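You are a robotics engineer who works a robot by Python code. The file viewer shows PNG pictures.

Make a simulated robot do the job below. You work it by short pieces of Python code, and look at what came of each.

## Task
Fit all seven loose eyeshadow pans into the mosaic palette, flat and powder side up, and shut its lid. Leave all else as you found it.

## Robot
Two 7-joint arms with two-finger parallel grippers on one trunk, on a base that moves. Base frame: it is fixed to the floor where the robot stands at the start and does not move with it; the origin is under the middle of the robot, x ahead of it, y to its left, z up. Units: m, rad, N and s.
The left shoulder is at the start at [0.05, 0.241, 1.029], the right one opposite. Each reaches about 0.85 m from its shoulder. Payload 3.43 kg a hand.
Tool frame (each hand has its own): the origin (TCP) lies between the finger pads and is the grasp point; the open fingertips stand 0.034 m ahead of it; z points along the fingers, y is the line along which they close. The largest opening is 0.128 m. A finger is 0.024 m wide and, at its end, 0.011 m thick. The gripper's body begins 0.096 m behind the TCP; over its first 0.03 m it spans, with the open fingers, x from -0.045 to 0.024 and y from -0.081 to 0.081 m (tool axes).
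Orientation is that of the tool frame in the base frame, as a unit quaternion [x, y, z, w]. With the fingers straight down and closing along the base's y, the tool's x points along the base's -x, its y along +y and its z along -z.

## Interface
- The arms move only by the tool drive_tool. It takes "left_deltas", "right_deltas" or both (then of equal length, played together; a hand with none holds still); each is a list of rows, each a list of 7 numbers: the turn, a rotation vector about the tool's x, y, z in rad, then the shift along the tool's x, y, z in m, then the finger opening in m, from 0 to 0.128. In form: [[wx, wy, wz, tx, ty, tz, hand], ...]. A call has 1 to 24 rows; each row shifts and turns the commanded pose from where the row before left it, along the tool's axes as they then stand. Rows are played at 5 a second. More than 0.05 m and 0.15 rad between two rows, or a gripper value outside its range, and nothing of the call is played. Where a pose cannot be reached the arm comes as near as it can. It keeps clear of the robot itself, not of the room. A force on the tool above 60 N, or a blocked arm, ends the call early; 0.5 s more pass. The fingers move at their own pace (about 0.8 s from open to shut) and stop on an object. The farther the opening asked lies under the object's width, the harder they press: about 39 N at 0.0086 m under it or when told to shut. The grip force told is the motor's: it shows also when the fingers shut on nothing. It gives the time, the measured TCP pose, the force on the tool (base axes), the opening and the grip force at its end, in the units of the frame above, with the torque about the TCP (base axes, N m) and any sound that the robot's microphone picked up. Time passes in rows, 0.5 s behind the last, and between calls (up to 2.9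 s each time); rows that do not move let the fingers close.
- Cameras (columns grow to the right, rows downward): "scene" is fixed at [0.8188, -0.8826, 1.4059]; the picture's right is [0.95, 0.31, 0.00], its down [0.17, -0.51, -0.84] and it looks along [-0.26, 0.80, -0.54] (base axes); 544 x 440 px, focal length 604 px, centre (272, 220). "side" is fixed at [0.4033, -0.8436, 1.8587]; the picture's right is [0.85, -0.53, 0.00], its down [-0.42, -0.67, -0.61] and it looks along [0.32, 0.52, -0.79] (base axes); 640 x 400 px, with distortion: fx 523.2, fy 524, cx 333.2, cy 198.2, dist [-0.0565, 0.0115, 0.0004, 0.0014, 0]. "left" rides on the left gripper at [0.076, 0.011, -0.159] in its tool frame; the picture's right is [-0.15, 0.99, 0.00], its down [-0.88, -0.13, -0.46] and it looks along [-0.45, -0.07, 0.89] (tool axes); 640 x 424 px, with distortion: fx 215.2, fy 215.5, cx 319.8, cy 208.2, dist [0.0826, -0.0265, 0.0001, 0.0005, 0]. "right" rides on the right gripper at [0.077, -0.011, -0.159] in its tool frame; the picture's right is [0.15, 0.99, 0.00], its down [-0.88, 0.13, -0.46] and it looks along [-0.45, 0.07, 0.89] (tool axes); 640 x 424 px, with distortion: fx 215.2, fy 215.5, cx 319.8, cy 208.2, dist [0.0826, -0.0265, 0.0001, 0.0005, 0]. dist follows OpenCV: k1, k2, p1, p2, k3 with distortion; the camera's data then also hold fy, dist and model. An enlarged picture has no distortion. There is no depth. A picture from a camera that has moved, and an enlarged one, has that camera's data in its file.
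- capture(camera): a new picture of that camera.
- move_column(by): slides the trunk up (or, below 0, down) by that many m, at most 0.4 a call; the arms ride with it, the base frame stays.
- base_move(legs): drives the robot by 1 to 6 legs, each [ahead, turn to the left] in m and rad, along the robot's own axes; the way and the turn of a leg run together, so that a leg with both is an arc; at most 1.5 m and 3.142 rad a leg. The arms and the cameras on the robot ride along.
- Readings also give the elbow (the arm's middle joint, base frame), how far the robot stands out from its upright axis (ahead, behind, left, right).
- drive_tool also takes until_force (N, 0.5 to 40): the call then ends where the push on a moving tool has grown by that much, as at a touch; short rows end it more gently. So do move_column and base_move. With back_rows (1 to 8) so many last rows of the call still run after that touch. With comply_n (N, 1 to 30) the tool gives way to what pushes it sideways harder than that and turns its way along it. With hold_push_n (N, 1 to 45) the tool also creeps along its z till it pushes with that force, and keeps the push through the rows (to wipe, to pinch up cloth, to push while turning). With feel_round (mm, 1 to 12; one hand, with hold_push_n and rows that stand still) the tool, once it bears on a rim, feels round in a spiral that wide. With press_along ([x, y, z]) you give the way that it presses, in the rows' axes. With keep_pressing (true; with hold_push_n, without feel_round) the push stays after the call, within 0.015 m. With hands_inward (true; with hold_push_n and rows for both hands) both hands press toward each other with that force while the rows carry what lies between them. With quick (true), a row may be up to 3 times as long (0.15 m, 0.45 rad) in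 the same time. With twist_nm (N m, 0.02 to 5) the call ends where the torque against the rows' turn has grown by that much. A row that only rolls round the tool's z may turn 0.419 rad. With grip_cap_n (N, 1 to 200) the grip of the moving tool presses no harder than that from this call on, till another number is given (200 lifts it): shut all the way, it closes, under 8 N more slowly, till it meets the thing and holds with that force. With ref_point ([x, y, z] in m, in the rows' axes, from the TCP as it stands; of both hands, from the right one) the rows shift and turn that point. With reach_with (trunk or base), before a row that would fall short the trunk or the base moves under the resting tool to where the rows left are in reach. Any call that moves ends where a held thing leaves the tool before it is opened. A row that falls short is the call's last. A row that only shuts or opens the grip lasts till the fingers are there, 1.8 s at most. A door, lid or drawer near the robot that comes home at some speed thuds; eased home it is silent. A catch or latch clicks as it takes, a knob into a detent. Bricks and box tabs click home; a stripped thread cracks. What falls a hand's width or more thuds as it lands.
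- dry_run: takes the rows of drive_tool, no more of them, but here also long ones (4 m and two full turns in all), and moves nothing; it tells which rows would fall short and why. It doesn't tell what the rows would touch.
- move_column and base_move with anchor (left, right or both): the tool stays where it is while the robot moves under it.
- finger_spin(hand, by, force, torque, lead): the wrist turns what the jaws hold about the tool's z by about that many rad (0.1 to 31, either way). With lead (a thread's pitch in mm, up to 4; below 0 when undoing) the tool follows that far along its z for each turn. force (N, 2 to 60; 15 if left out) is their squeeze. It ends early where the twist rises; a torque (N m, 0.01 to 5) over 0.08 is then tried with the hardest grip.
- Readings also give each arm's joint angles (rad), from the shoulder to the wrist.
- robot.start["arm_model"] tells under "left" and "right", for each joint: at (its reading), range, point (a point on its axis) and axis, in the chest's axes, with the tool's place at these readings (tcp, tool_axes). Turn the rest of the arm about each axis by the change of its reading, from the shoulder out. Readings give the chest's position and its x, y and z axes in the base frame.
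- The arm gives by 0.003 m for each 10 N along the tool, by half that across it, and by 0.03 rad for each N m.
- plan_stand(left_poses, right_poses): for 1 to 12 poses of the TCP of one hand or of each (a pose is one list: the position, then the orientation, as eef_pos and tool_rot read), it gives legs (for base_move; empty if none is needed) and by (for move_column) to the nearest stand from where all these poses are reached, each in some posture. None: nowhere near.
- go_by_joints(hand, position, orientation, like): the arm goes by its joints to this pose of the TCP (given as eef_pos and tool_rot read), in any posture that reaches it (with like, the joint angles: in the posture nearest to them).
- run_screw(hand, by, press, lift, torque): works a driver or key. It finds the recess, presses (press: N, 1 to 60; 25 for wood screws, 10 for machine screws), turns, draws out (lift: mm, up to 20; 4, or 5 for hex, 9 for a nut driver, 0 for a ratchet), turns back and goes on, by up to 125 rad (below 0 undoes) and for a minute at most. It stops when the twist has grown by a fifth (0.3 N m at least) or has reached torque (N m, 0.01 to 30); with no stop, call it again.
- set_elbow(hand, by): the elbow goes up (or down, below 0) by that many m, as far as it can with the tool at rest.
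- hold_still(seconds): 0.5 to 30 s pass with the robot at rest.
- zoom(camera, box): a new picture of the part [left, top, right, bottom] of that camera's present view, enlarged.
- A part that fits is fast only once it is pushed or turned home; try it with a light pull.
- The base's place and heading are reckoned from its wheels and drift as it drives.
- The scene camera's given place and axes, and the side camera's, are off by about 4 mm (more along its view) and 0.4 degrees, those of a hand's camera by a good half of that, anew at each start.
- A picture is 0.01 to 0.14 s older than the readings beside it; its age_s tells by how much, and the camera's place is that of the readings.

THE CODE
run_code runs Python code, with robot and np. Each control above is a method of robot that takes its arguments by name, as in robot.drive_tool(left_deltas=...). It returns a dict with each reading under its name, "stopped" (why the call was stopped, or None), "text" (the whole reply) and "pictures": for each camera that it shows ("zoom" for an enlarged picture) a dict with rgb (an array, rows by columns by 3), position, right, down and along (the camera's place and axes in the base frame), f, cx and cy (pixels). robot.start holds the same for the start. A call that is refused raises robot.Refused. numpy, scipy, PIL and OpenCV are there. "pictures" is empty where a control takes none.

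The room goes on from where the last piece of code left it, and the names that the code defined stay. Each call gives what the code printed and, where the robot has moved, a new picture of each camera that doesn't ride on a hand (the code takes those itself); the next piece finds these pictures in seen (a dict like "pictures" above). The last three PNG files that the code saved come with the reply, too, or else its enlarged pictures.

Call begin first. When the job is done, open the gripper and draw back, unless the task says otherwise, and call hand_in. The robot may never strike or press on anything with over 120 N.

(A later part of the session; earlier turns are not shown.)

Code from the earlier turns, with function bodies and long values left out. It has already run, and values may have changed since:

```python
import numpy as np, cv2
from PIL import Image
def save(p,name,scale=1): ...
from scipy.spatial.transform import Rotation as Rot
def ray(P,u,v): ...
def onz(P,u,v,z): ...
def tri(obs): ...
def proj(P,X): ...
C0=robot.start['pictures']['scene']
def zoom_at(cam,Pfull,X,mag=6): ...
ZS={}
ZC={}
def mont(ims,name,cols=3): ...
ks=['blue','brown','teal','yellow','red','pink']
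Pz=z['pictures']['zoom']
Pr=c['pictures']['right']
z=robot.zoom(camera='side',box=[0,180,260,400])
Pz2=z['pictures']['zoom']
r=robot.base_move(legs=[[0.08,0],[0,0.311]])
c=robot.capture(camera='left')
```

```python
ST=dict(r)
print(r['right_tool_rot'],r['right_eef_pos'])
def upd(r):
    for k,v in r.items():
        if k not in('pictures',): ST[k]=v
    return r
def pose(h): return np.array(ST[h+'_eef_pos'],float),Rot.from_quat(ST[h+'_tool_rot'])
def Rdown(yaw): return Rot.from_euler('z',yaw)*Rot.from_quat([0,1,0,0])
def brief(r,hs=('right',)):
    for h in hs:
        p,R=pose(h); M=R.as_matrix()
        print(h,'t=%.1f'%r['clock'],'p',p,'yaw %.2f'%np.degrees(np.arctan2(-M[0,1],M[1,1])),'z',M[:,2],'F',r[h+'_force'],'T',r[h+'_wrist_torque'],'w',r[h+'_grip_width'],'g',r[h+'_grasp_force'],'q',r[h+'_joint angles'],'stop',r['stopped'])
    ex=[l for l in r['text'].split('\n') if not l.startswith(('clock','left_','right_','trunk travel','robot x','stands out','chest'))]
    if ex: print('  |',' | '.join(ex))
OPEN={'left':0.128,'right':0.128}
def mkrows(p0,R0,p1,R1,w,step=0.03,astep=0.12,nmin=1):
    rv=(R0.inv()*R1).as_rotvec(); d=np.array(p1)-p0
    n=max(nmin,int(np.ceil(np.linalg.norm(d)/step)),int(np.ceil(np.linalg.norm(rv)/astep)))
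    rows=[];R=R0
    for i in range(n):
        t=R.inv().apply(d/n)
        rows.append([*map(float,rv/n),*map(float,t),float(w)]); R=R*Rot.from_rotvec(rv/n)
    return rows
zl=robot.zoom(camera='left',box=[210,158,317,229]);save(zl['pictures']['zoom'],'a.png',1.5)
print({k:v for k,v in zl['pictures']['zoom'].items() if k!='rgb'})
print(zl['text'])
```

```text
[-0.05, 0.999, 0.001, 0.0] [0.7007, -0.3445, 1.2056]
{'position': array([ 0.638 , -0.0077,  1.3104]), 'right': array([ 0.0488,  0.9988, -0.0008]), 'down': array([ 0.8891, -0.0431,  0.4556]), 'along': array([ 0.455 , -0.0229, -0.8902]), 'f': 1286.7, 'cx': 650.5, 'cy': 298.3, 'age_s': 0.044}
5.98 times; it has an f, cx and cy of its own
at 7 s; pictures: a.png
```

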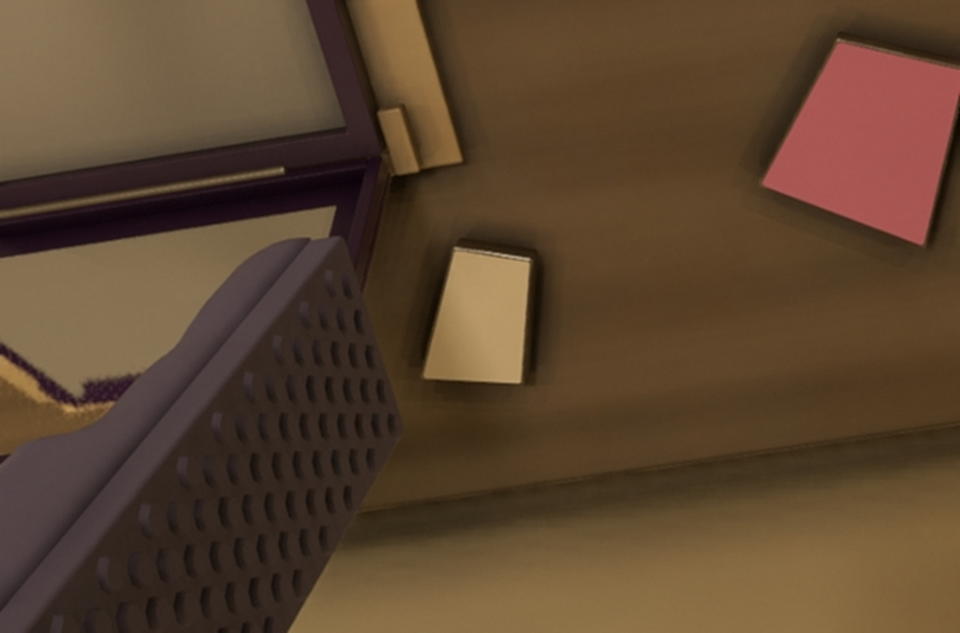

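```python
mp={'blue':[(154,172),(217,134),(256,201),(239,254),(203,274)],'brown':[(530,217),(602,132),(679,216),(614,270)],'teal':[(944,206),(994,150),(1058,175),(1016,267)],
'yellow':[(131,589),(248,540),(278,638),(172,655)],'red':[(537,606),(626,556),(671,588),(581,644)],'pink':[(939,575),(1054,551),(1065,639),(955,637)]}
poly0={}
for n,k in enumerate(ks):
    ox,oy=(n%3)*400-120,(n//3)*397
    poly0[k]=np.array([onz(ZS[k],u-ox,v-oy,0.779)[:2] for u,v in mp[k]])
Pl=zl['pictures']['zoom']
poly0['white']=np.array([onz(Pl,u/1.5,v/1.5,0.779)[:2] for u,v in [(453,246),(532,257),(522,384),(422,379)]])
poly0['rec']=np.array([onz(ZS['pal'],u/2,v/2,0.787)[:2] for u,v in [(261,262),(612,39),(983,433),(972,540),(685,737)]])
def area(p): return 0.5*np.sum(p[:,0]*np.roll(p[:,1],-1)-p[:,1]*np.roll(p[:,0],-1))
def desc(p):
    e=np.roll(p,-1,0)-p; L=np.linalg.norm(e,axis=1); a=np.arctan2(e[:,1],e[:,0]); ang=180-np.degrees((a-np.roll(a,1)+np.pi)%(2*np.pi)-np.pi)
    return ' '.join('<%.1f> %.2f'%(x,l*1000) for x,l in zip(ang,L))+' area %.0f'%(area(p)*1e6)
for k in poly0:
    if area(poly0[k])<0: poly0[k]=poly0[k][::-1]
    print(k,poly0[k].mean(0),desc(poly0[k]))
print(sum(area(poly0[k]) for k in poly0 if k!='rec')*1e6)
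COL={'blue':(40,70,170),'brown':(130,70,40),'teal':(20,150,120),'yellow':(230,170,30),'red':(200,30,30),'pink':(240,130,150),'white':(230,215,170),'rec':(160,160,160)}
def draw(polys,name,x0,x1,y0,y1,sc=2500):
    # view from above: x up, y left
    W,H=int((y1-y0)*sc),int((x1-x0)*sc); im=np.full((H,W,3),255,np.uint8)
    f=lambda p:np.c_[(y1-p[:,1])*sc,(x1-p[:,0])*sc]
    for k in sorted(polys,key=lambda k:k!='rec'):
        q=f(polys[k]); cv2.fillPoly(im,[np.int32(q*16)],COL[k],cv2.LINE_AA,4)
    for k in polys:
        q=f(polys[k]);cn=q.mean(0)
        if k!='rec':
            for i,x in enumerate(q): cv2.putText(im,str(i),tuple(np.int32(x*0.8+cn*0.2+[-5,5]).tolist()),0,0.5,(0,0,0),1)
    Image.fromarray(im).save(name)
draw(poly0,'a.png',0.53,0.93,-0.42,0.02)
```

```text
blue [ 0.6516 -0.3286] <83.3> 15.99 <136.7> 23.52 <136.6> 33.60 <83.7> 29.47 <99.7> 48.46 area 1373
brown [ 0.8819 -0.3711] <101.0> 37.69 <96.6> 48.94 <73.4> 51.78 <89.0> 40.31 area 1960
teal [ 0.6076 -0.1496] <64.5> 46.71 <97.4> 30.48 <98.9> 33.13 <99.2> 43.75 area 1421
yellow [ 0.5761 -0.0576] <111.6> 44.52 <81.3> 54.66 <81.0> 53.74 <86.1> 40.54 area 2290
red [ 0.6796 -0.0575] <96.1> 47.48 <79.6> 27.39 <103.0> 45.66 <81.3> 29.16 area 1298
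pink [ 0.8111 -0.0374] <105.0> 49.30 <81.9> 52.26 <81.3> 53.94 <91.8> 37.42 area 2284
white [ 0.8589 -0.1667] <74.3> 30.26 <97.0> 41.97 <88.5> 23.10 <100.3> 45.55 area 1148
rec [ 0.7679 -0.2701] <90.3> 72.64 <134.7> 25.23 <135.6> 123.50 <89.5> 91.54 <90.0> 141.05 area 12684
11772.845595335637
at 7 s; pictures: a.png
```

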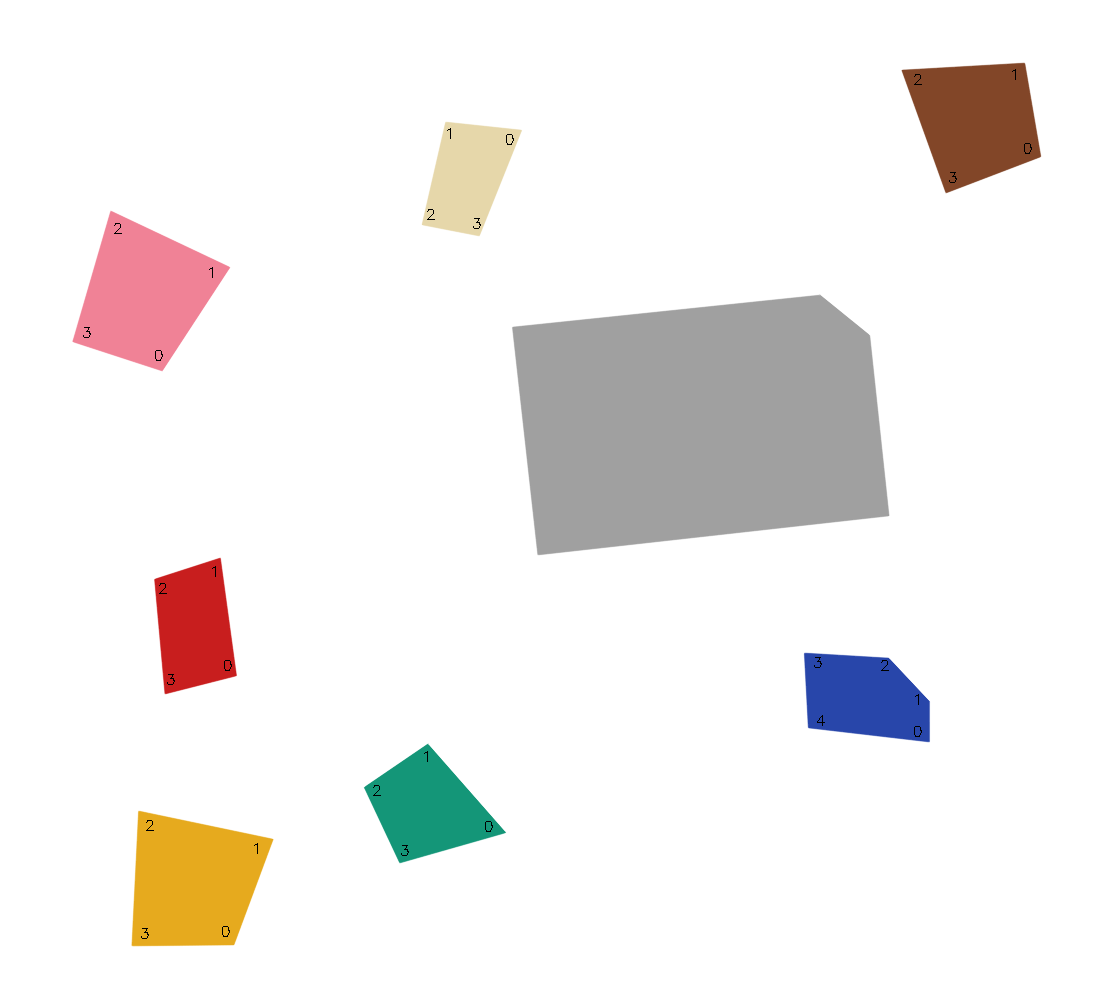

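```python
def drive(h,rows,**kw):
    r=None
    for i in range(0,len(rows),24):
        r=upd(robot.drive_tool(**{h+'_deltas':rows[i:i+24]},**kw))
        OPEN[h]=rows[min(i+23,len(rows)-1)][6]
        if r['stopped']: break
    return r
def goto(h,p,R=None,w=None,step=0.03,astep=0.12,nmin=1,dry=False,quiet=False,**kw):
    p0,R0=pose(h)
    if R is None: R=R0
    if w is None: w=OPEN[h]
    rows=mkrows(p0,R0,np.array(p,float),R,w,step,astep,nmin)
    if dry:
        if len(rows)>24: rows=mkrows(p0,R0,np.array(p,float),R,w,9,9,24)
        return robot.dry_run(**{h+'_deltas':rows})['text']
    r=drive(h,rows,**kw)
    if not quiet: brief(r,(h,))
    return r
print(goto('left',[0.6,0.30,1.12],Rdown(0.3),dry=True))
print(goto('right',[0.76,-0.27,0.98],Rdown(0.1),dry=True))
r=goto('left',[0.6,0.30,1.12],Rdown(0.3))
r=goto('right',[0.76,-0.27,0.98],Rdown(0.1))
print(r['pictures'].keys())
c=robot.capture(camera='right');save(c['pictures']['right'],'a.png',1.5)
```

```text
every row is in reach
every row is in reach
left t=10.1 p [0.6    0.2989 1.1205] yaw 17.13 z [ 0.0043 -0.0014 -1.    ] F [0.2, 0.8, -0.7] T [0.01, 0.02, 0.04] w 0.1279 g 0.0 q [2.152, 1.19, -1.571, 1.958, -1.145, 1.974, -2.084] stop None
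  | left joints allow a turn about the tool's z of: [0.873, -5.236]
right t=12.3 p [ 0.7588 -0.2706  0.9782] yaw 5.73 z [ 0.  0. -1.] F [-0.6, 0.7, 0.3] T [0.0, 0.0, 0.02] w 0.1279 g 0.0 q [2.046, 0.864, -2.014, 1.794, -1.29, 1.44, -2.297] stop None
  | right joints allow a turn about the tool's z of: [5.411, -0.698]
dict_keys([])
at 12 s; pictures: scene, side, a.png
```

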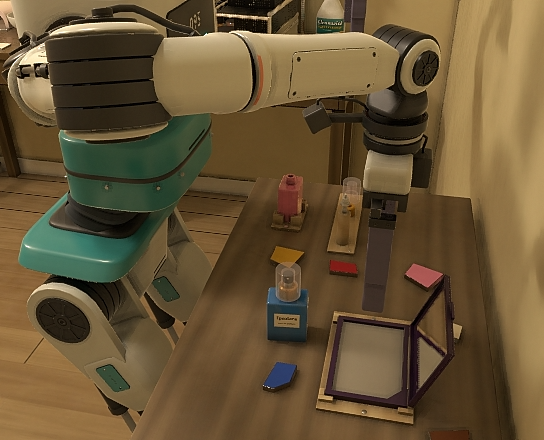

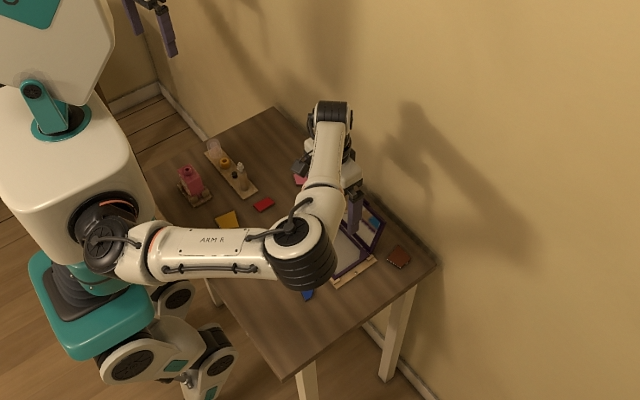

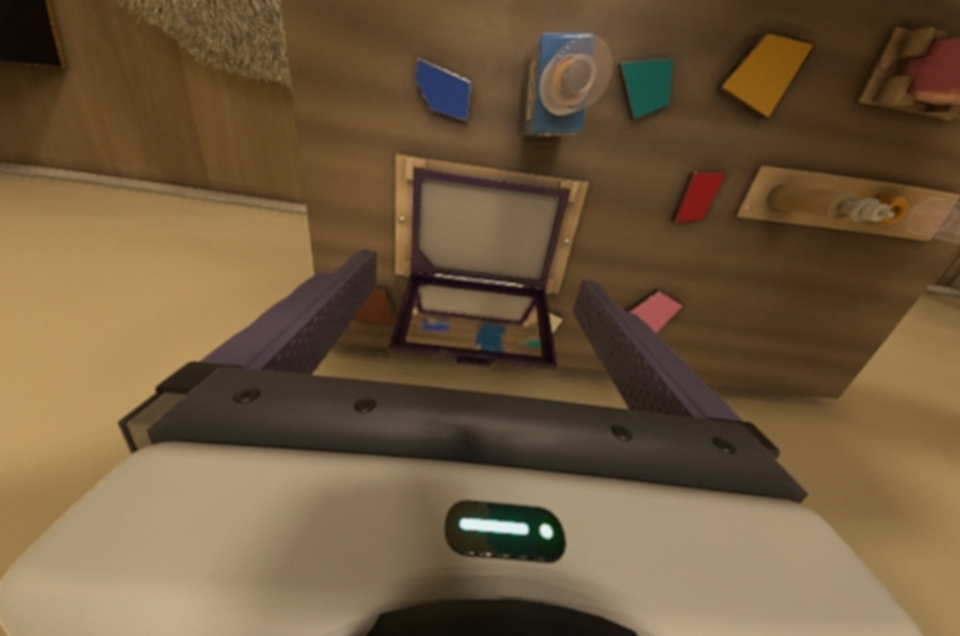

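```python
VIEWS=[]
def zoom_pts(cam,Pfull,pts,margin=6,maxmag=6):
    uv=proj(Pfull,pts); H,W=Pfull['rgb'].shape[:2]
    lo=uv.min(0)-margin; hi=uv.max(0)+margin
    if lo[0]<-margin+2 or lo[1]<-margin+2 or hi[0]>W+margin-2 or hi[1]>H+margin-2: return None
    w=max(hi[0]-lo[0],(hi[1]-lo[1])*W/H,W/maxmag)/2; h=w*H/W
    u,v=(lo+hi)/2
    u=min(max(u,w),W-w); v=min(max(v,h),H-h)
    return robot.zoom(camera=cam,box=[float(u-w),float(v-h),float(u+w),float(v+h)])['pictures']['zoom']
def p3(p,z): return np.c_[p,np.full(len(p),z)]
def snap(names,polys=None,cam='right'):
    polys=polys or poly0
    F=robot.capture(camera=cam)['pictures'][cam]
    V={'full':F,'pose':pose(cam),'z':{}}
    for k in names:
        X=p3(polys[k],0.787 if k=='rec' else 0.779)
        if np.min((X-F['position'])@F['along'])<0.05: continue
        Z=zoom_pts(cam,F,X,margin=8)
        if Z is not None: V['z'][k]=Z
    VIEWS.append(V); return V
V=snap(['rec','blue','teal','red','yellow'])
for k,Z in V['z'].items(): print(k,{a:b for a,b in Z.items() if a!='rgb'})
def overlay(Z,X,col=(0,255,0),im=None,sc=1):
    if im is None:
        im=Z['rgb'].copy()
        if sc!=1: im=cv2.resize(im,None,fx=sc,fy=sc,interpolation=cv2.INTER_CUBIC)
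    uv=(proj(Z,X)+0.5)*sc-0.5
    cv2.polylines(im,[np.int32(np.round(uv*16))],True,col,1,cv2.LINE_AA,4); return im
mont([overlay(V['z'][k],p3(poly0[k],0.779)) for k in ['blue','teal','red','yellow']],'a.png',2)
Image.fromarray(overlay(V['z']['rec'],p3(poly0['rec'],0.787),sc=2)).save('b.png')
```

```text
rec {'position': array([ 0.6842, -0.2879,  1.1375]), 'right': array([-0.2408,  0.9706, -0.0015]), 'down': array([0.864 , 0.215 , 0.4551]), 'along': array([ 0.4421,  0.1082, -0.8904]), 'f': 1077.4, 'cx': 279.7, 'cy': 489.8, 'age_s': 0.033}
blue {'position': array([ 0.6842, -0.2879,  1.1375]), 'right': array([-0.2408,  0.9706, -0.0015]), 'down': array([0.864 , 0.215 , 0.4551]), 'along': array([ 0.4421,  0.1082, -0.8904]), 'f': 1323.5, 'cx': 445.6, 'cy': 1093.4, 'age_s': 0.033}
teal {'position': array([ 0.6842, -0.2879,  1.1375]), 'right': array([-0.2408,  0.9706, -0.0015]), 'down': array([0.864 , 0.215 , 0.4551]), 'along': array([ 0.4421,  0.1082, -0.8904]), 'f': 1342.8, 'cx': -354.0, 'cy': 1094.4, 'age_s': 0.033}
red {'position': array([ 0.6842, -0.2879,  1.1375]), 'right': array([-0.2408,  0.9706, -0.0015]), 'down': array([0.864 , 0.215 , 0.4551]), 'along': array([ 0.4421,  0.1082, -0.8904]), 'f': 1315.8, 'cx': -546.4, 'cy': 665.9, 'age_s': 0.033}
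yellow {'position': array([ 0.6842, -0.2879,  1.1375]), 'right': array([-0.2408,  0.9706, -0.0015]), 'down': array([0.864 , 0.215 , 0.4551]), 'along': array([ 0.4421,  0.1082, -0.8904]), 'f': 1310.9, 'cx': -785.5, 'cy': 1115.3, 'age_s': 0.033}
at 12 s; pictures: a.png, b.png
```

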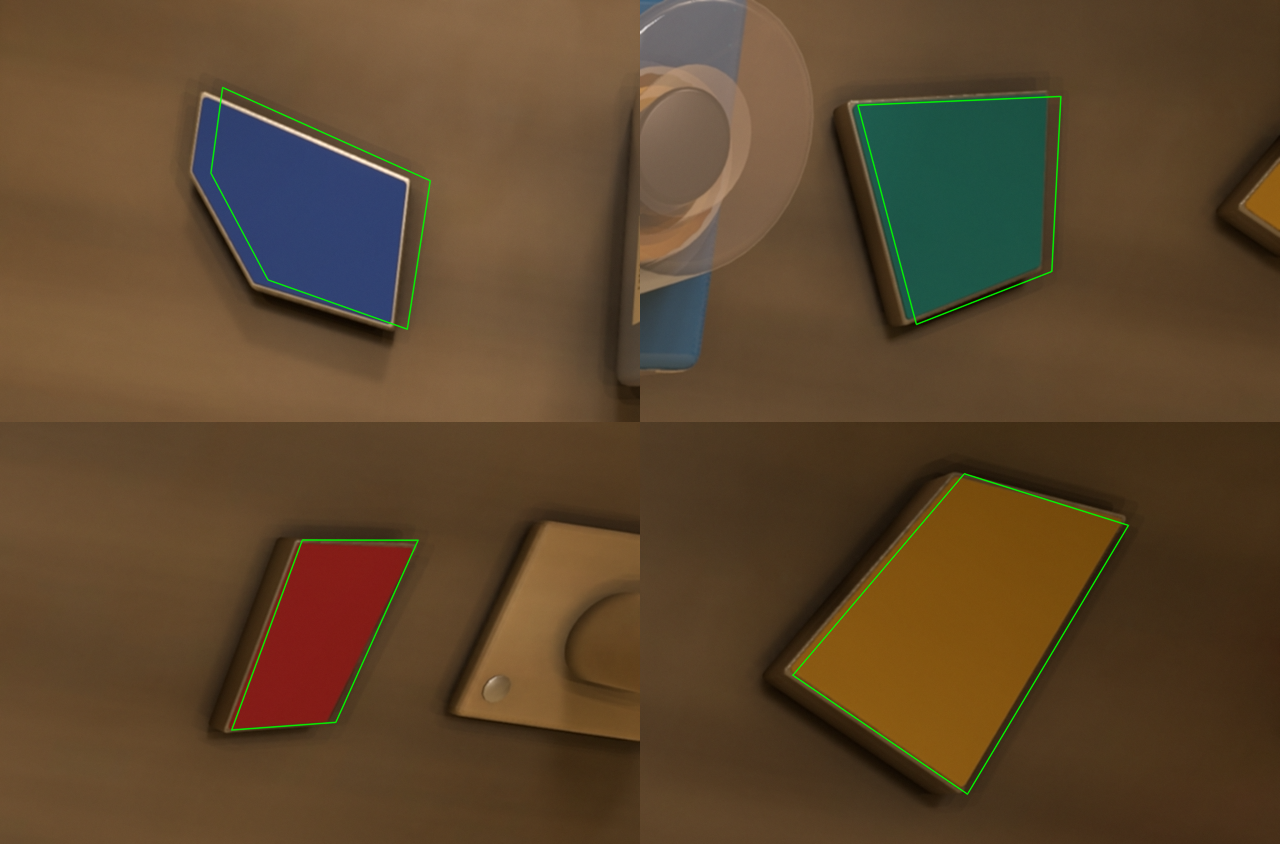

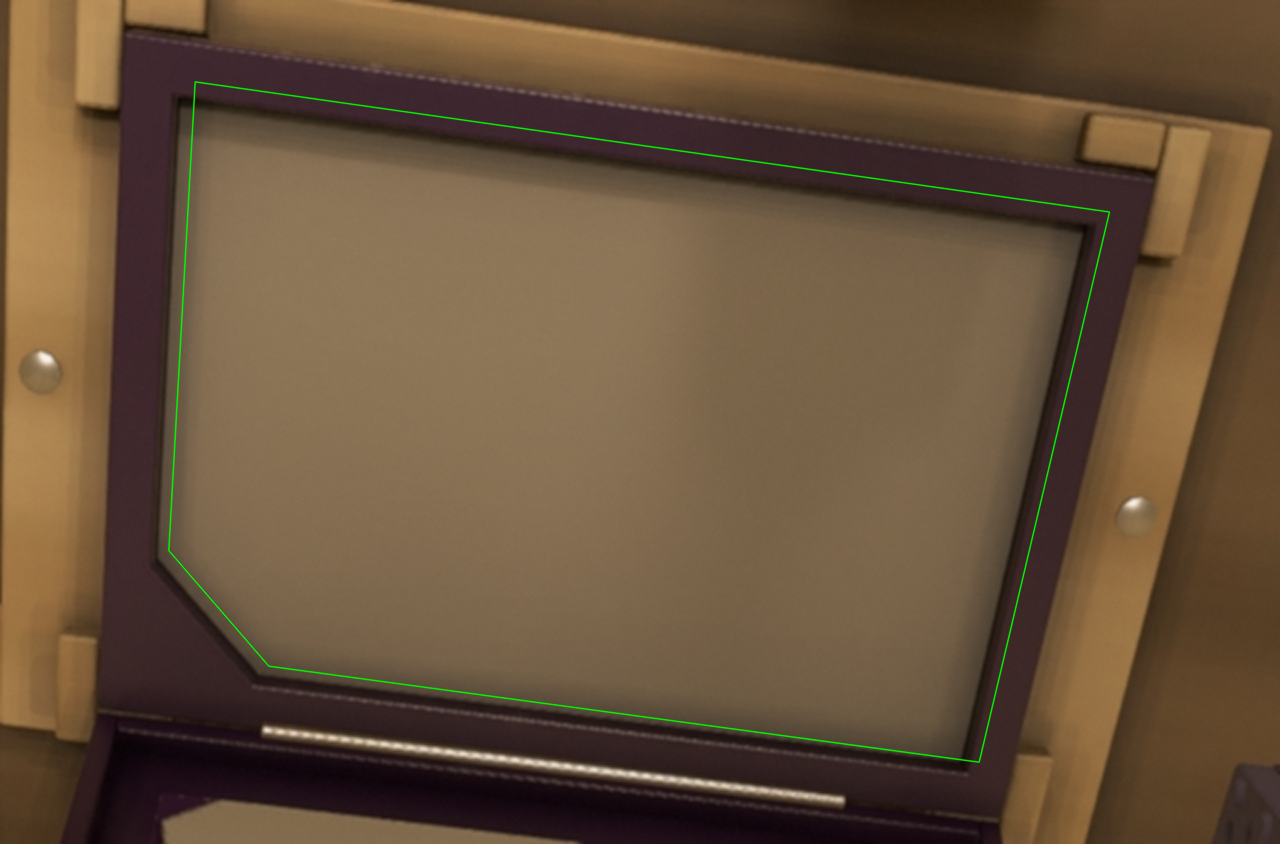

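```python
F=V['full']
print('wall foot',onz(F,2/1.5,163/1.5,0),onz(F,303/1.5,204/1.5,0),'skirt top',onz(F,2/1.5,172/1.5,0.08),onz(F,303/1.5,214/1.5,0.08))
print('table far edge',onz(F,560/1.5,369/1.5,0.77),onz(F,836/1.5,397/1.5,0.77))
allk=list(poly0)
for (x,y,z_,yaw) in [(0.72,-0.12,0.97,0.1),(0.80,-0.08,0.97,-0.5),(0.80,-0.10,0.98,-1.4),(0.66,-0.16,0.98,-1.5),(0.70,-0.30,1.0,-2.2),(0.76,-0.38,0.97,-1.2),(0.83,-0.36,0.97,0.1),(0.68,-0.3,0.97,0.4)]:
    t=goto('right',[x,y,z_],Rdown(yaw),dry=True)
    if 'every row' not in t: print('skip',x,y,t); continue
    r=goto('right',[x,y,z_],Rdown(yaw))
    if r['stopped']: break
    upd(robot.hold_still(seconds=0.5))
    V=snap(allk); print(list(V['z']))
mont([v['full']['rgb'] for v in VIEWS[1:]],'a.png',3)
```

```text
wall foot [ 1.1041 -1.7007  0.    ] [ 1.0006 -0.813   0.    ] skirt top [ 1.1014 -1.6094  0.08  ] [ 1.0089 -0.7764  0.08  ]
table far edge [ 0.9256 -0.1135  0.77  ] [0.8751 0.2639 0.77  ]
right t=14.0 p [ 0.7214 -0.1196  0.9689] yaw 5.62 z [ 0.  0. -1.] F [0.1, 0.2, 0.2] T [0.01, 0.04, -0.02] w 0.1279 g 0.1 q [2.004, 0.478, -1.951, 1.794, -1.229, 1.333, -1.939] stop None
  | right joints allow a turn about the tool's z of: [5.236, -1.047]
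['blue', 'brown', 'teal', 'yellow', 'red', 'pink', 'white', 'rec']
right t=16.2 p [ 0.8001 -0.0804  0.9696] yaw -28.60 z [ 0.  0. -1.] F [-0.2, 0.8, -1.0] T [-0.01, -0.06, -0.03] w 0.1279 g 0.1 q [1.932, 0.265, -1.97, 1.36, -1.159, 1.37, -1.562] stop None
  | right joints allow a turn about the tool's z of: [4.887, -1.396]
['blue', 'brown', 'red', 'pink', 'white', 'rec']
right t=18.7 p [ 0.7996 -0.1014  0.9809] yaw -80.34 z [ 0.0015 -0.0013 -1.    ] F [-0.5, 0.0, -0.2] T [0.0, 0.02, 0.01] w 0.1279 g 0.0 q [2.037, 0.29, -2.096, 1.405, -1.051, 1.307, -0.717] stop None
  | right joints allow a turn about the tool's z of: [3.84, -2.269]
['blue', 'brown', 'teal', 'yellow', 'red', 'pink', 'white', 'rec']
right t=20.8 p [ 0.6605 -0.1589  0.982 ] yaw -85.87 z [ 0.0029 -0.0027 -1.    ] F [0.3, 0.3, 0.5] T [0.0, -0.02, -0.02] w 0.1279 g 0.0 q [2.269, 0.571, -2.15, 2.086, -1.117, 1.183, -0.293] stop None
  | right joints allow a turn about the tool's z of: [3.491, -2.793]
['blue', 'brown', 'teal', 'yellow', 'red', 'pink', 'white', 'rec']
right t=22.8 p [ 0.6986 -0.2985  0.9994] yaw -126.36 z [ 0.0036  0.0063 -1.    ] F [0.5, 0.0, -0.5] T [-0.01, 0.0, 0.0] w 0.1279 g 0.0 q [2.295, 1.019, -2.183, 2.035, -1.237, 1.438, 0.04] stop None
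  | right joints allow a turn about the tool's z of: [2.967, -2.967]
['blue', 'brown', 'teal', 'rec']
right t=25.8 p [ 0.7611 -0.3819  0.9694] yaw -68.90 z [ 0.0028  0.0005 -1.    ] F [0.0, -0.2, -1.1] T [0.02, 0.01, 0.01] w 0.1279 g 0.0 q [2.154, 1.107, -2.166, 1.761, -1.339, 1.461, -1.274] stop None
  | right joints allow a turn about the tool's z of: [4.189, -1.745]
['blue', 'brown', 'white']
right t=28.8 p [ 0.8292 -0.3601  0.9703] yaw 5.85 z [-0.0059 -0.0023 -1.    ] F [0.6, 0.5, -0.7] T [0.02, 0.0, -0.04] w 0.1279 g 0.0 q [1.993, 0.888, -2.059, 1.443, -1.29, 1.463, -2.67] stop None
  | right joints allow a turn about the tool's z of: [5.76, -0.349]
['brown', 'red', 'pink', 'white', 'rec']
right t=30.9 p [ 0.6796 -0.2993  0.9683] yaw 23.07 z [ 0.0047 -0.0031 -1.    ] F [0.6, 0.5, -0.3] T [-0.02, 0.03, -0.01] w 0.1279 g 0.1 q [2.112, 1.108, -2.037, 2.14, -1.365, 1.47, -2.482] stop None
  | right joints allow a turn about the tool's z of: [5.585, -0.524]
['blue', 'brown', 'teal', 'yellow', 'red', 'pink', 'white', 'rec']
at 31 s; pictures: scene, side, a.png
```

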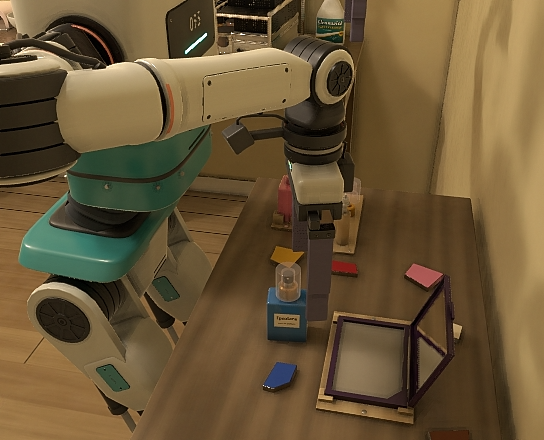

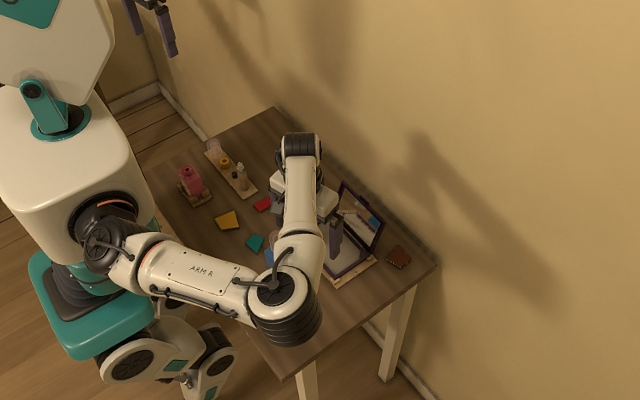

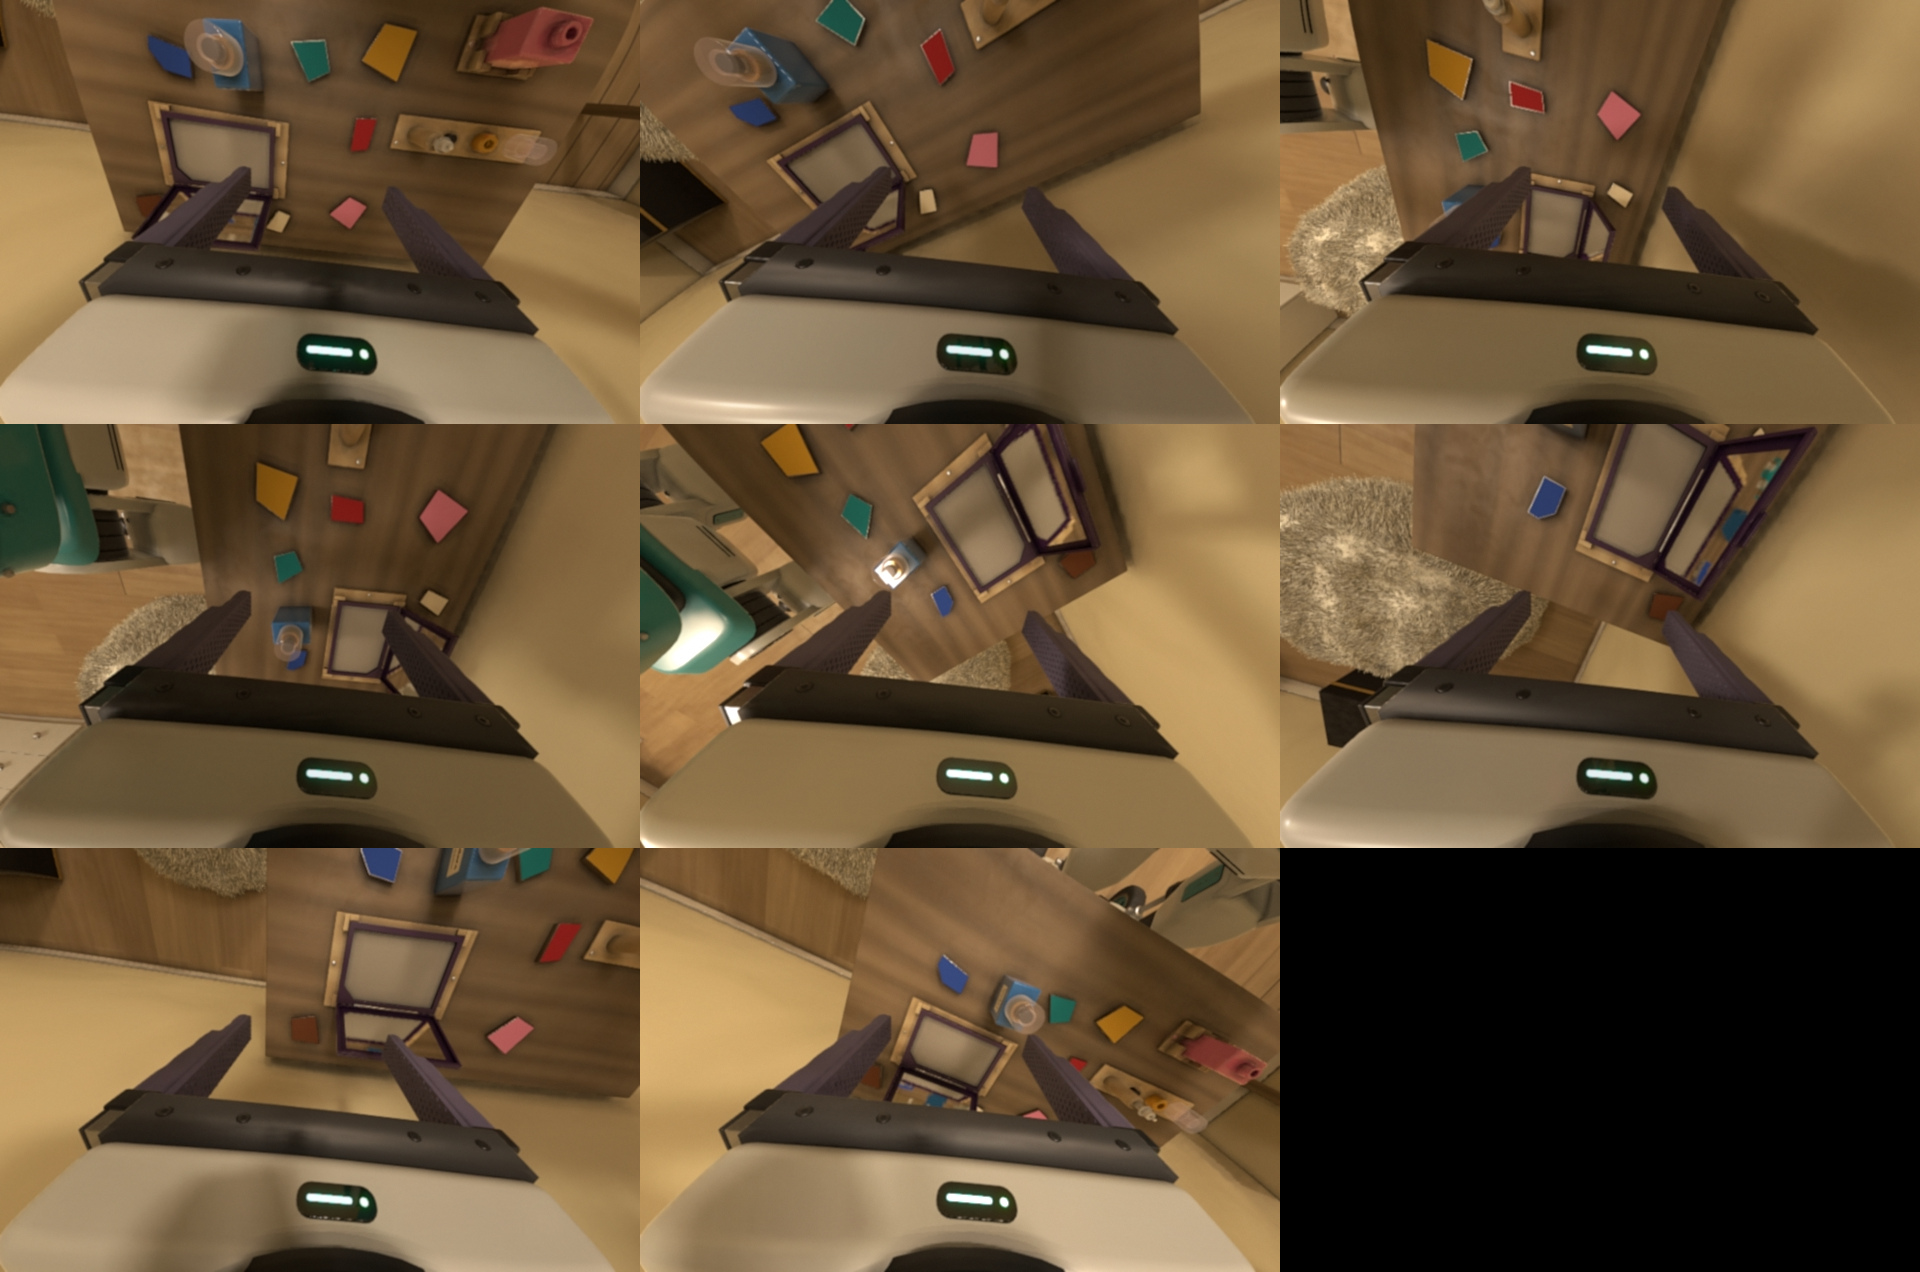

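```python
from scipy import ndimage as ndi, optimize as opt
def pfrac(rgb,c,k):
    im=rgb.astype(float)
    if k=='white':
        return im.sum(2)/c.sum()
    n=np.array([1,0.76,0.52]); A=np.linalg.pinv(np.c_[c,n])
    return im@A[0]
def fitline(pts):
    pts=np.array(pts); keep=np.ones(len(pts),bool)
    for it in range(4):
        m=pts[keep].mean(0); u,s_,vt=np.linalg.svd(pts[keep]-m); n=vt[1]; d=(pts-m)@n
        sd=max(1.4826*np.median(np.abs(d)),0.08); keep=np.abs(d)<2.5*sd
    return n,n@m,sd,pts[keep]
def edge_pts(A,uv,rng=7,thr=0.5,lo=0.12,hi=0.88,skip=()):
    out=[];cn=uv.mean(0)
    for i in range(len(uv)):
        a,b=uv[i],uv[(i+1)%len(uv)]; e=b-a;L=np.linalg.norm(e); n=np.array([e[1],-e[0]])/L
        if n@(a-cn)<0:n=-n
        pts=[];ts=np.arange(-rng-3,rng+0.01,0.25)
        if i not in skip:
          for s_ in np.linspace(lo,hi,max(8,int(L/3))):
            q=a+e*s_+np.outer(ts,n)
            if q[:,0].min()<1 or q[:,1].min()<1 or q[:,0].max()>A.shape[1]-2 or q[:,1].max()>A.shape[0]-2: continue
            v=ndi.map_coordinates(A,[q[:,1],q[:,0]],order=1); vin=v[:8].mean()
            if vin<0.6: continue
            j=np.where(v<thr*vin)[0]
            if len(j)==0 or j[0]==0: continue
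            j=j[0]; t=ts[j-1]+0.25*(v[j-1]-thr*vin)/(v[j-1]-v[j]); pts.append(a+e*s_+t*n)
        out.append(np.array(pts))
    return out
def corners_from(lines):
    return np.array([np.linalg.solve(np.array([lines[i-1][0],lines[i][0]]),[lines[i-1][1],lines[i][1]]) for i in range(len(lines))])
def detect(Z,X,k):
    uv=proj(Z,X); cn=uv.mean(0); rgb=Z['rgb']; H,W=rgb.shape[:2]
    if not(5<cn[0]<W-5 and 5<cn[1]<H-5): return None
    u,v=np.int32(cn); c=np.median(rgb[v-4:v+5,u-4:u+5].reshape(-1,3),0).astype(float)
    A=pfrac(rgb,c,k); thr=0.75 if k=='white' else 0.5
    lab,_=ndi.label(ndi.binary_opening(ndi.gaussian_filter(A,1)>thr,iterations=2)); 
    if lab[v,u]==0: return None
    m=lab==lab[v,u]; ar=abs(area(uv))
    if not 0.8<m.sum()/ar<1.1: return None
    pm=np.zeros((H,W),np.uint8); cv2.fillPoly(pm,[np.int32(uv)],1)
    uv=uv+(np.array(ndi.center_of_mass(m))-np.array(ndi.center_of_mass(pm)))[::-1]
    for rng in (9,4):
        E=edge_pts(A,uv,rng,thr)
        if min(len(e) for e in E)<6: return None
        L=[fitline(e) for e in E]; uv=corners_from(L)
    return uv,[l[2] for l in L]
pans=['blue','brown','teal','yellow','red','pink','white']
OBS=[];ims=[]
for vi,V in enumerate(VIEWS):
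    for k,Z in V['z'].items():
        if k=='rec':continue
        d=detect(Z,p3(poly0[k],0.779),k)
        if d is None: continue
        OBS.append((vi,k,Z,d[0],max(d[1])))
        im=Z['rgb'].copy(); cv2.polylines(im,[np.int32(d[0]*16)],True,(0,255,0),1,cv2.LINE_AA,4)
        cn=np.int32(d[0].mean(0)); x0=int(np.clip(cn[0]-180,0,im.shape[1]-360));y0=int(np.clip(cn[1]-180,0,im.shape[0]-360))
        im=cv2.resize(im[y0:y0+360,x0:x0+360],(240,240),interpolation=cv2.INTER_AREA); cv2.putText(im,'%d %s %.2f'%(vi,k,max(d[1])),(3,14),0,0.5,(255,255,255),1); ims.append(im)
mont(ims,'a.png',7)
mont([VIEWS[i]['z']['white']['rgb'] for i in (1,2,3,4)],'b.png',2)
```

```text
at 31 s; pictures: a.png, b.png
```

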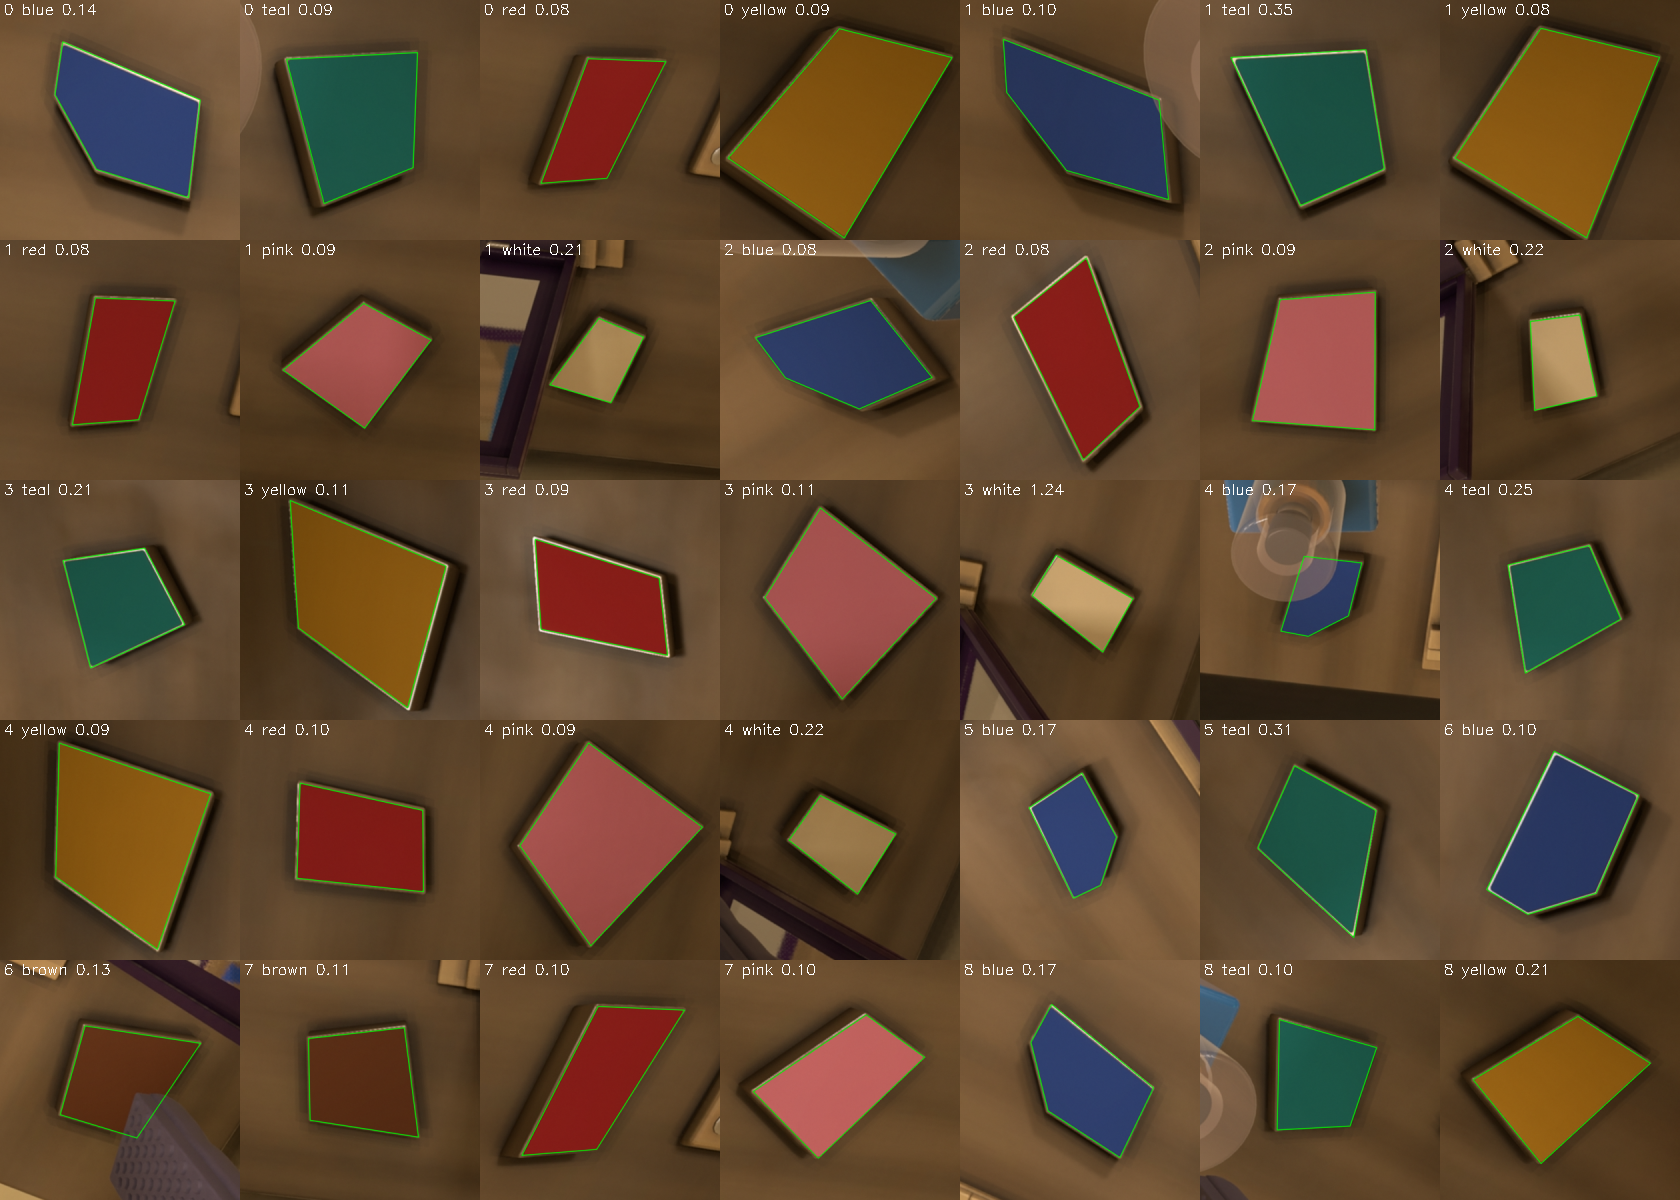

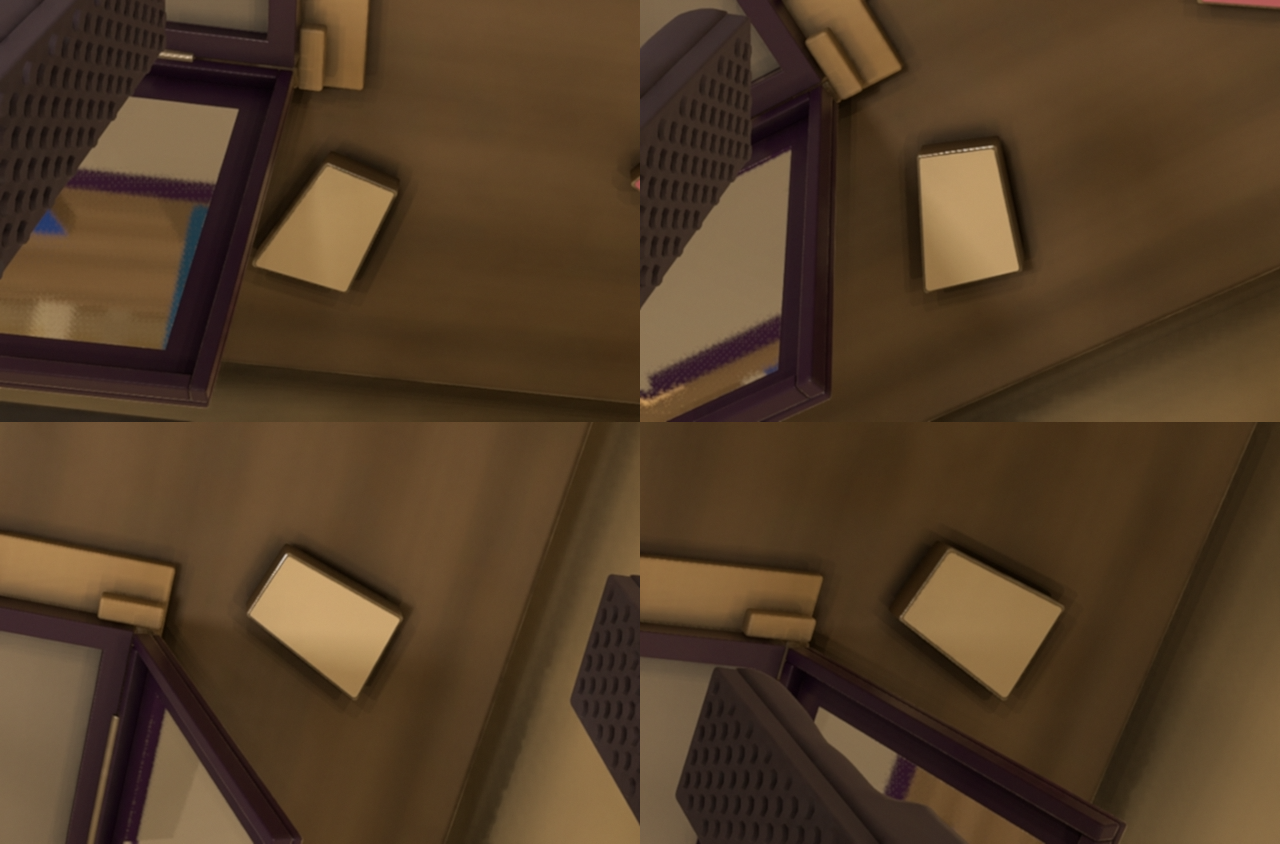

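```python
def camR(P):
    M=np.c_[P['right'],P['down'],P['along']]; u,_,vt=np.linalg.svd(M); return u@vt
def corr(P,x):
    R=camR(P); R2=R@Rot.from_rotvec(x[:3]).as_matrix(); Q=dict(P)
    Q['position']=np.array(P['position'])+R@x[3:6]; Q['right'],Q['down'],Q['along']=R2.T; return Q
FO=[]
for cam,D in (('side',ZS),('scene',ZC)):
    for k in pans:
        if k=='white' or (cam=='scene' and k in('brown','teal','yellow','pink')): 
            if not(cam=='scene' and k in('yellow','pink')): continue
        d=detect(D[k],p3(poly0[k],0.779),k)
        if d is not None: FO.append((cam,k,D[k],d[0],max(d[1]))); print(cam,k,np.round(d[1],2))
use=[o for o in OBS if not((o[0],o[1]) in[(3,'white'),(4,'blue'),(6,'brown')])]
idx={};n=0
for k in pans: idx[k]=slice(n,n+2*len(poly0[k])); n+=2*len(poly0[k])
nV=len(VIEWS)
def unpack(x): return {k:x[idx[k]].reshape(-1,2) for k in pans},x[n],x[n+1:n+7],x[n+7:n+13],x[n+13:n+19],x[n+19:].reshape(-1,6)
def res(x,sp=0.0003,sr=0.0007):
    pl,zt,he,cs,cc,pv=unpack(x); out=[]
    for vi,k,Z,uv,sd in use: out.append(((proj(corr(Z,he+pv[vi]),p3(pl[k],zt))-uv)/(1.5 if k=='white' else 0.5)).ravel())
    for cam,k,Z,uv,sd in FO: out.append(((proj(corr(Z,cs if cam=='side' else cc),p3(pl[k],zt))-uv)/0.5).ravel())
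    out+= [he[:3]/0.004,he[3:]/0.002,cs[:3]/0.008,cs[3:]/0.007,cc[:3]/0.008,cc[3:]/0.007,(pv[:,:3]/sr).ravel(),(pv[:,3:]/sp).ravel()]
    return np.concatenate(out)
x0=np.r_[np.concatenate([poly0[k].ravel() for k in pans]),0.779,np.zeros(18+6*nV)]
sol=opt.least_squares(res,x0,x_scale=0.001,loss='soft_l1')
PL,ZT,HE,CS,CC,PV=unpack(sol.x)
print('zt',ZT,'HE',HE*1000,'\nside',CS*1000,'\nscene',CC*1000,'\n',PV*1000, 'rms',np.sqrt(np.mean(sol.fun**2)))
for k in pans: print(k,PL[k].mean(0),desc(PL[k]))
for vi,k,Z,uv,sd in use: print(vi,k,np.abs(proj(corr(Z,HE+PV[vi]),p3(PL[k],ZT))-uv).max().round(2),end='; ')
for cam,k,Z,uv,sd in FO: print(cam,k,np.abs(proj(corr(Z,CS if cam=='side' else CC),p3(PL[k],ZT))-uv).max().round(2),end='; ')
```

```text
side blue [0.08 0.08 0.08 0.08 0.08]
side brown [0.08 0.3  0.1  0.19]
side teal [0.08 0.08 0.08 0.08]
side yellow [0.19 0.12 0.12 0.12]
side red [0.08 0.08 0.08 0.08]
side pink [0.09 0.08 0.08 0.08]
scene blue [0.08 0.08 0.08 0.12 0.08]
scene yellow [0.99 0.1  0.35 0.09]
scene red [0.08 0.08 0.1  0.08]
scene pink [0.08 0.08 0.12 0.09]
zt 0.7857931110157795 HE [ 1.6005  3.7003  3.6743  0.1899 -0.5894 -0.5757] 
side [ 1.3506 -4.6672 -1.3974  6.8216  1.5015  2.4053] 
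scene [ 7.0318 -5.9386 -0.222   5.0243  4.1669 -3.1091] 
 [[ 0.5597  0.0628 -1.2051 -0.904  -0.1003 -0.1562]
 [-1.7844  0.4711 -0.7424  0.4956  0.1311  0.7667]
 [ 0.2735 -0.1677  0.3912  0.0176  0.0413 -0.5933]
 [-0.452   0.3246 -0.1109  0.1696  0.341  -0.2987]
 [-0.1928 -0.6682 -0.1176 -1.0153  0.1265  0.0286]
 [ 0.163   0.1877  0.2054  0.0408 -0.1697  0.3082]
 [ 0.1871  0.2903  0.5646  0.1621 -0.9678  0.474 ]
 [ 1.1017 -1.4167 -0.1711  0.0156 -0.4223  0.0726]
 [-0.4188  0.1641  1.2537 -0.0442  0.5083 -0.4068]] rms 1.2900650330244279
blue [ 0.6513 -0.3313] <85.6> 14.20 <134.9> 24.43 <135.0> 32.21 <84.0> 27.99 <100.5> 46.66 area 1272
brown [ 0.8805 -0.3731] <98.9> 36.36 <97.4> 47.32 <73.6> 49.20 <90.1> 39.73 area 1831
teal [ 0.6069 -0.1539] <65.4> 45.48 <96.6> 29.93 <99.0> 32.49 <99.0> 42.30 area 1355
yellow [ 0.5756 -0.0621] <114.4> 42.48 <80.9> 53.51 <81.1> 53.16 <83.6> 39.99 area 2179
red [ 0.6788 -0.0616] <94.7> 45.99 <78.9> 25.54 <106.3> 43.64 <80.1> 29.11 area 1202
pink [ 0.8092 -0.0418] <106.2> 47.63 <82.6> 49.80 <81.2> 53.34 <90.1> 35.88 area 2133
white [ 0.8589 -0.1606] <73.6> 29.39 <96.3> 39.57 <89.9> 21.59 <100.1> 43.44 area 1040
0 blue 2.03; 0 teal 1.75; 0 red 0.73; 0 yellow 1.08; 1 blue 1.64; 1 teal 1.58; 1 yellow 0.64; 1 red 0.43; 1 pink 0.3; 1 white 0.64; 2 blue 2.05; 2 red 1.1; 2 pink 0.25; 2 white 0.34; 3 teal 2.73; 3 yellow 1.84; 3 red 1.79; 3 pink 0.46; 4 teal 0.94; 4 yellow 0.94; 4 red 0.26; 4 pink 0.26; 4 white 0.45; 5 blue 1.45; 5 teal 1.67; 6 blue 3.32; 7 brown 0.34; 7 red 0.61; 7 pink 0.33; 8 blue 2.12; 8 teal 1.26; 8 yellow 1.07; side blue 0.8; side brown 0.64; side teal 0.88; side yellow 1.02; side red 0.77; side pink 0.29; scene blue 0.85; scene yellow 2.14; scene red 0.78; scene pink 0.48;
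at 31 s; pictures: none, as the robot has not moved
```

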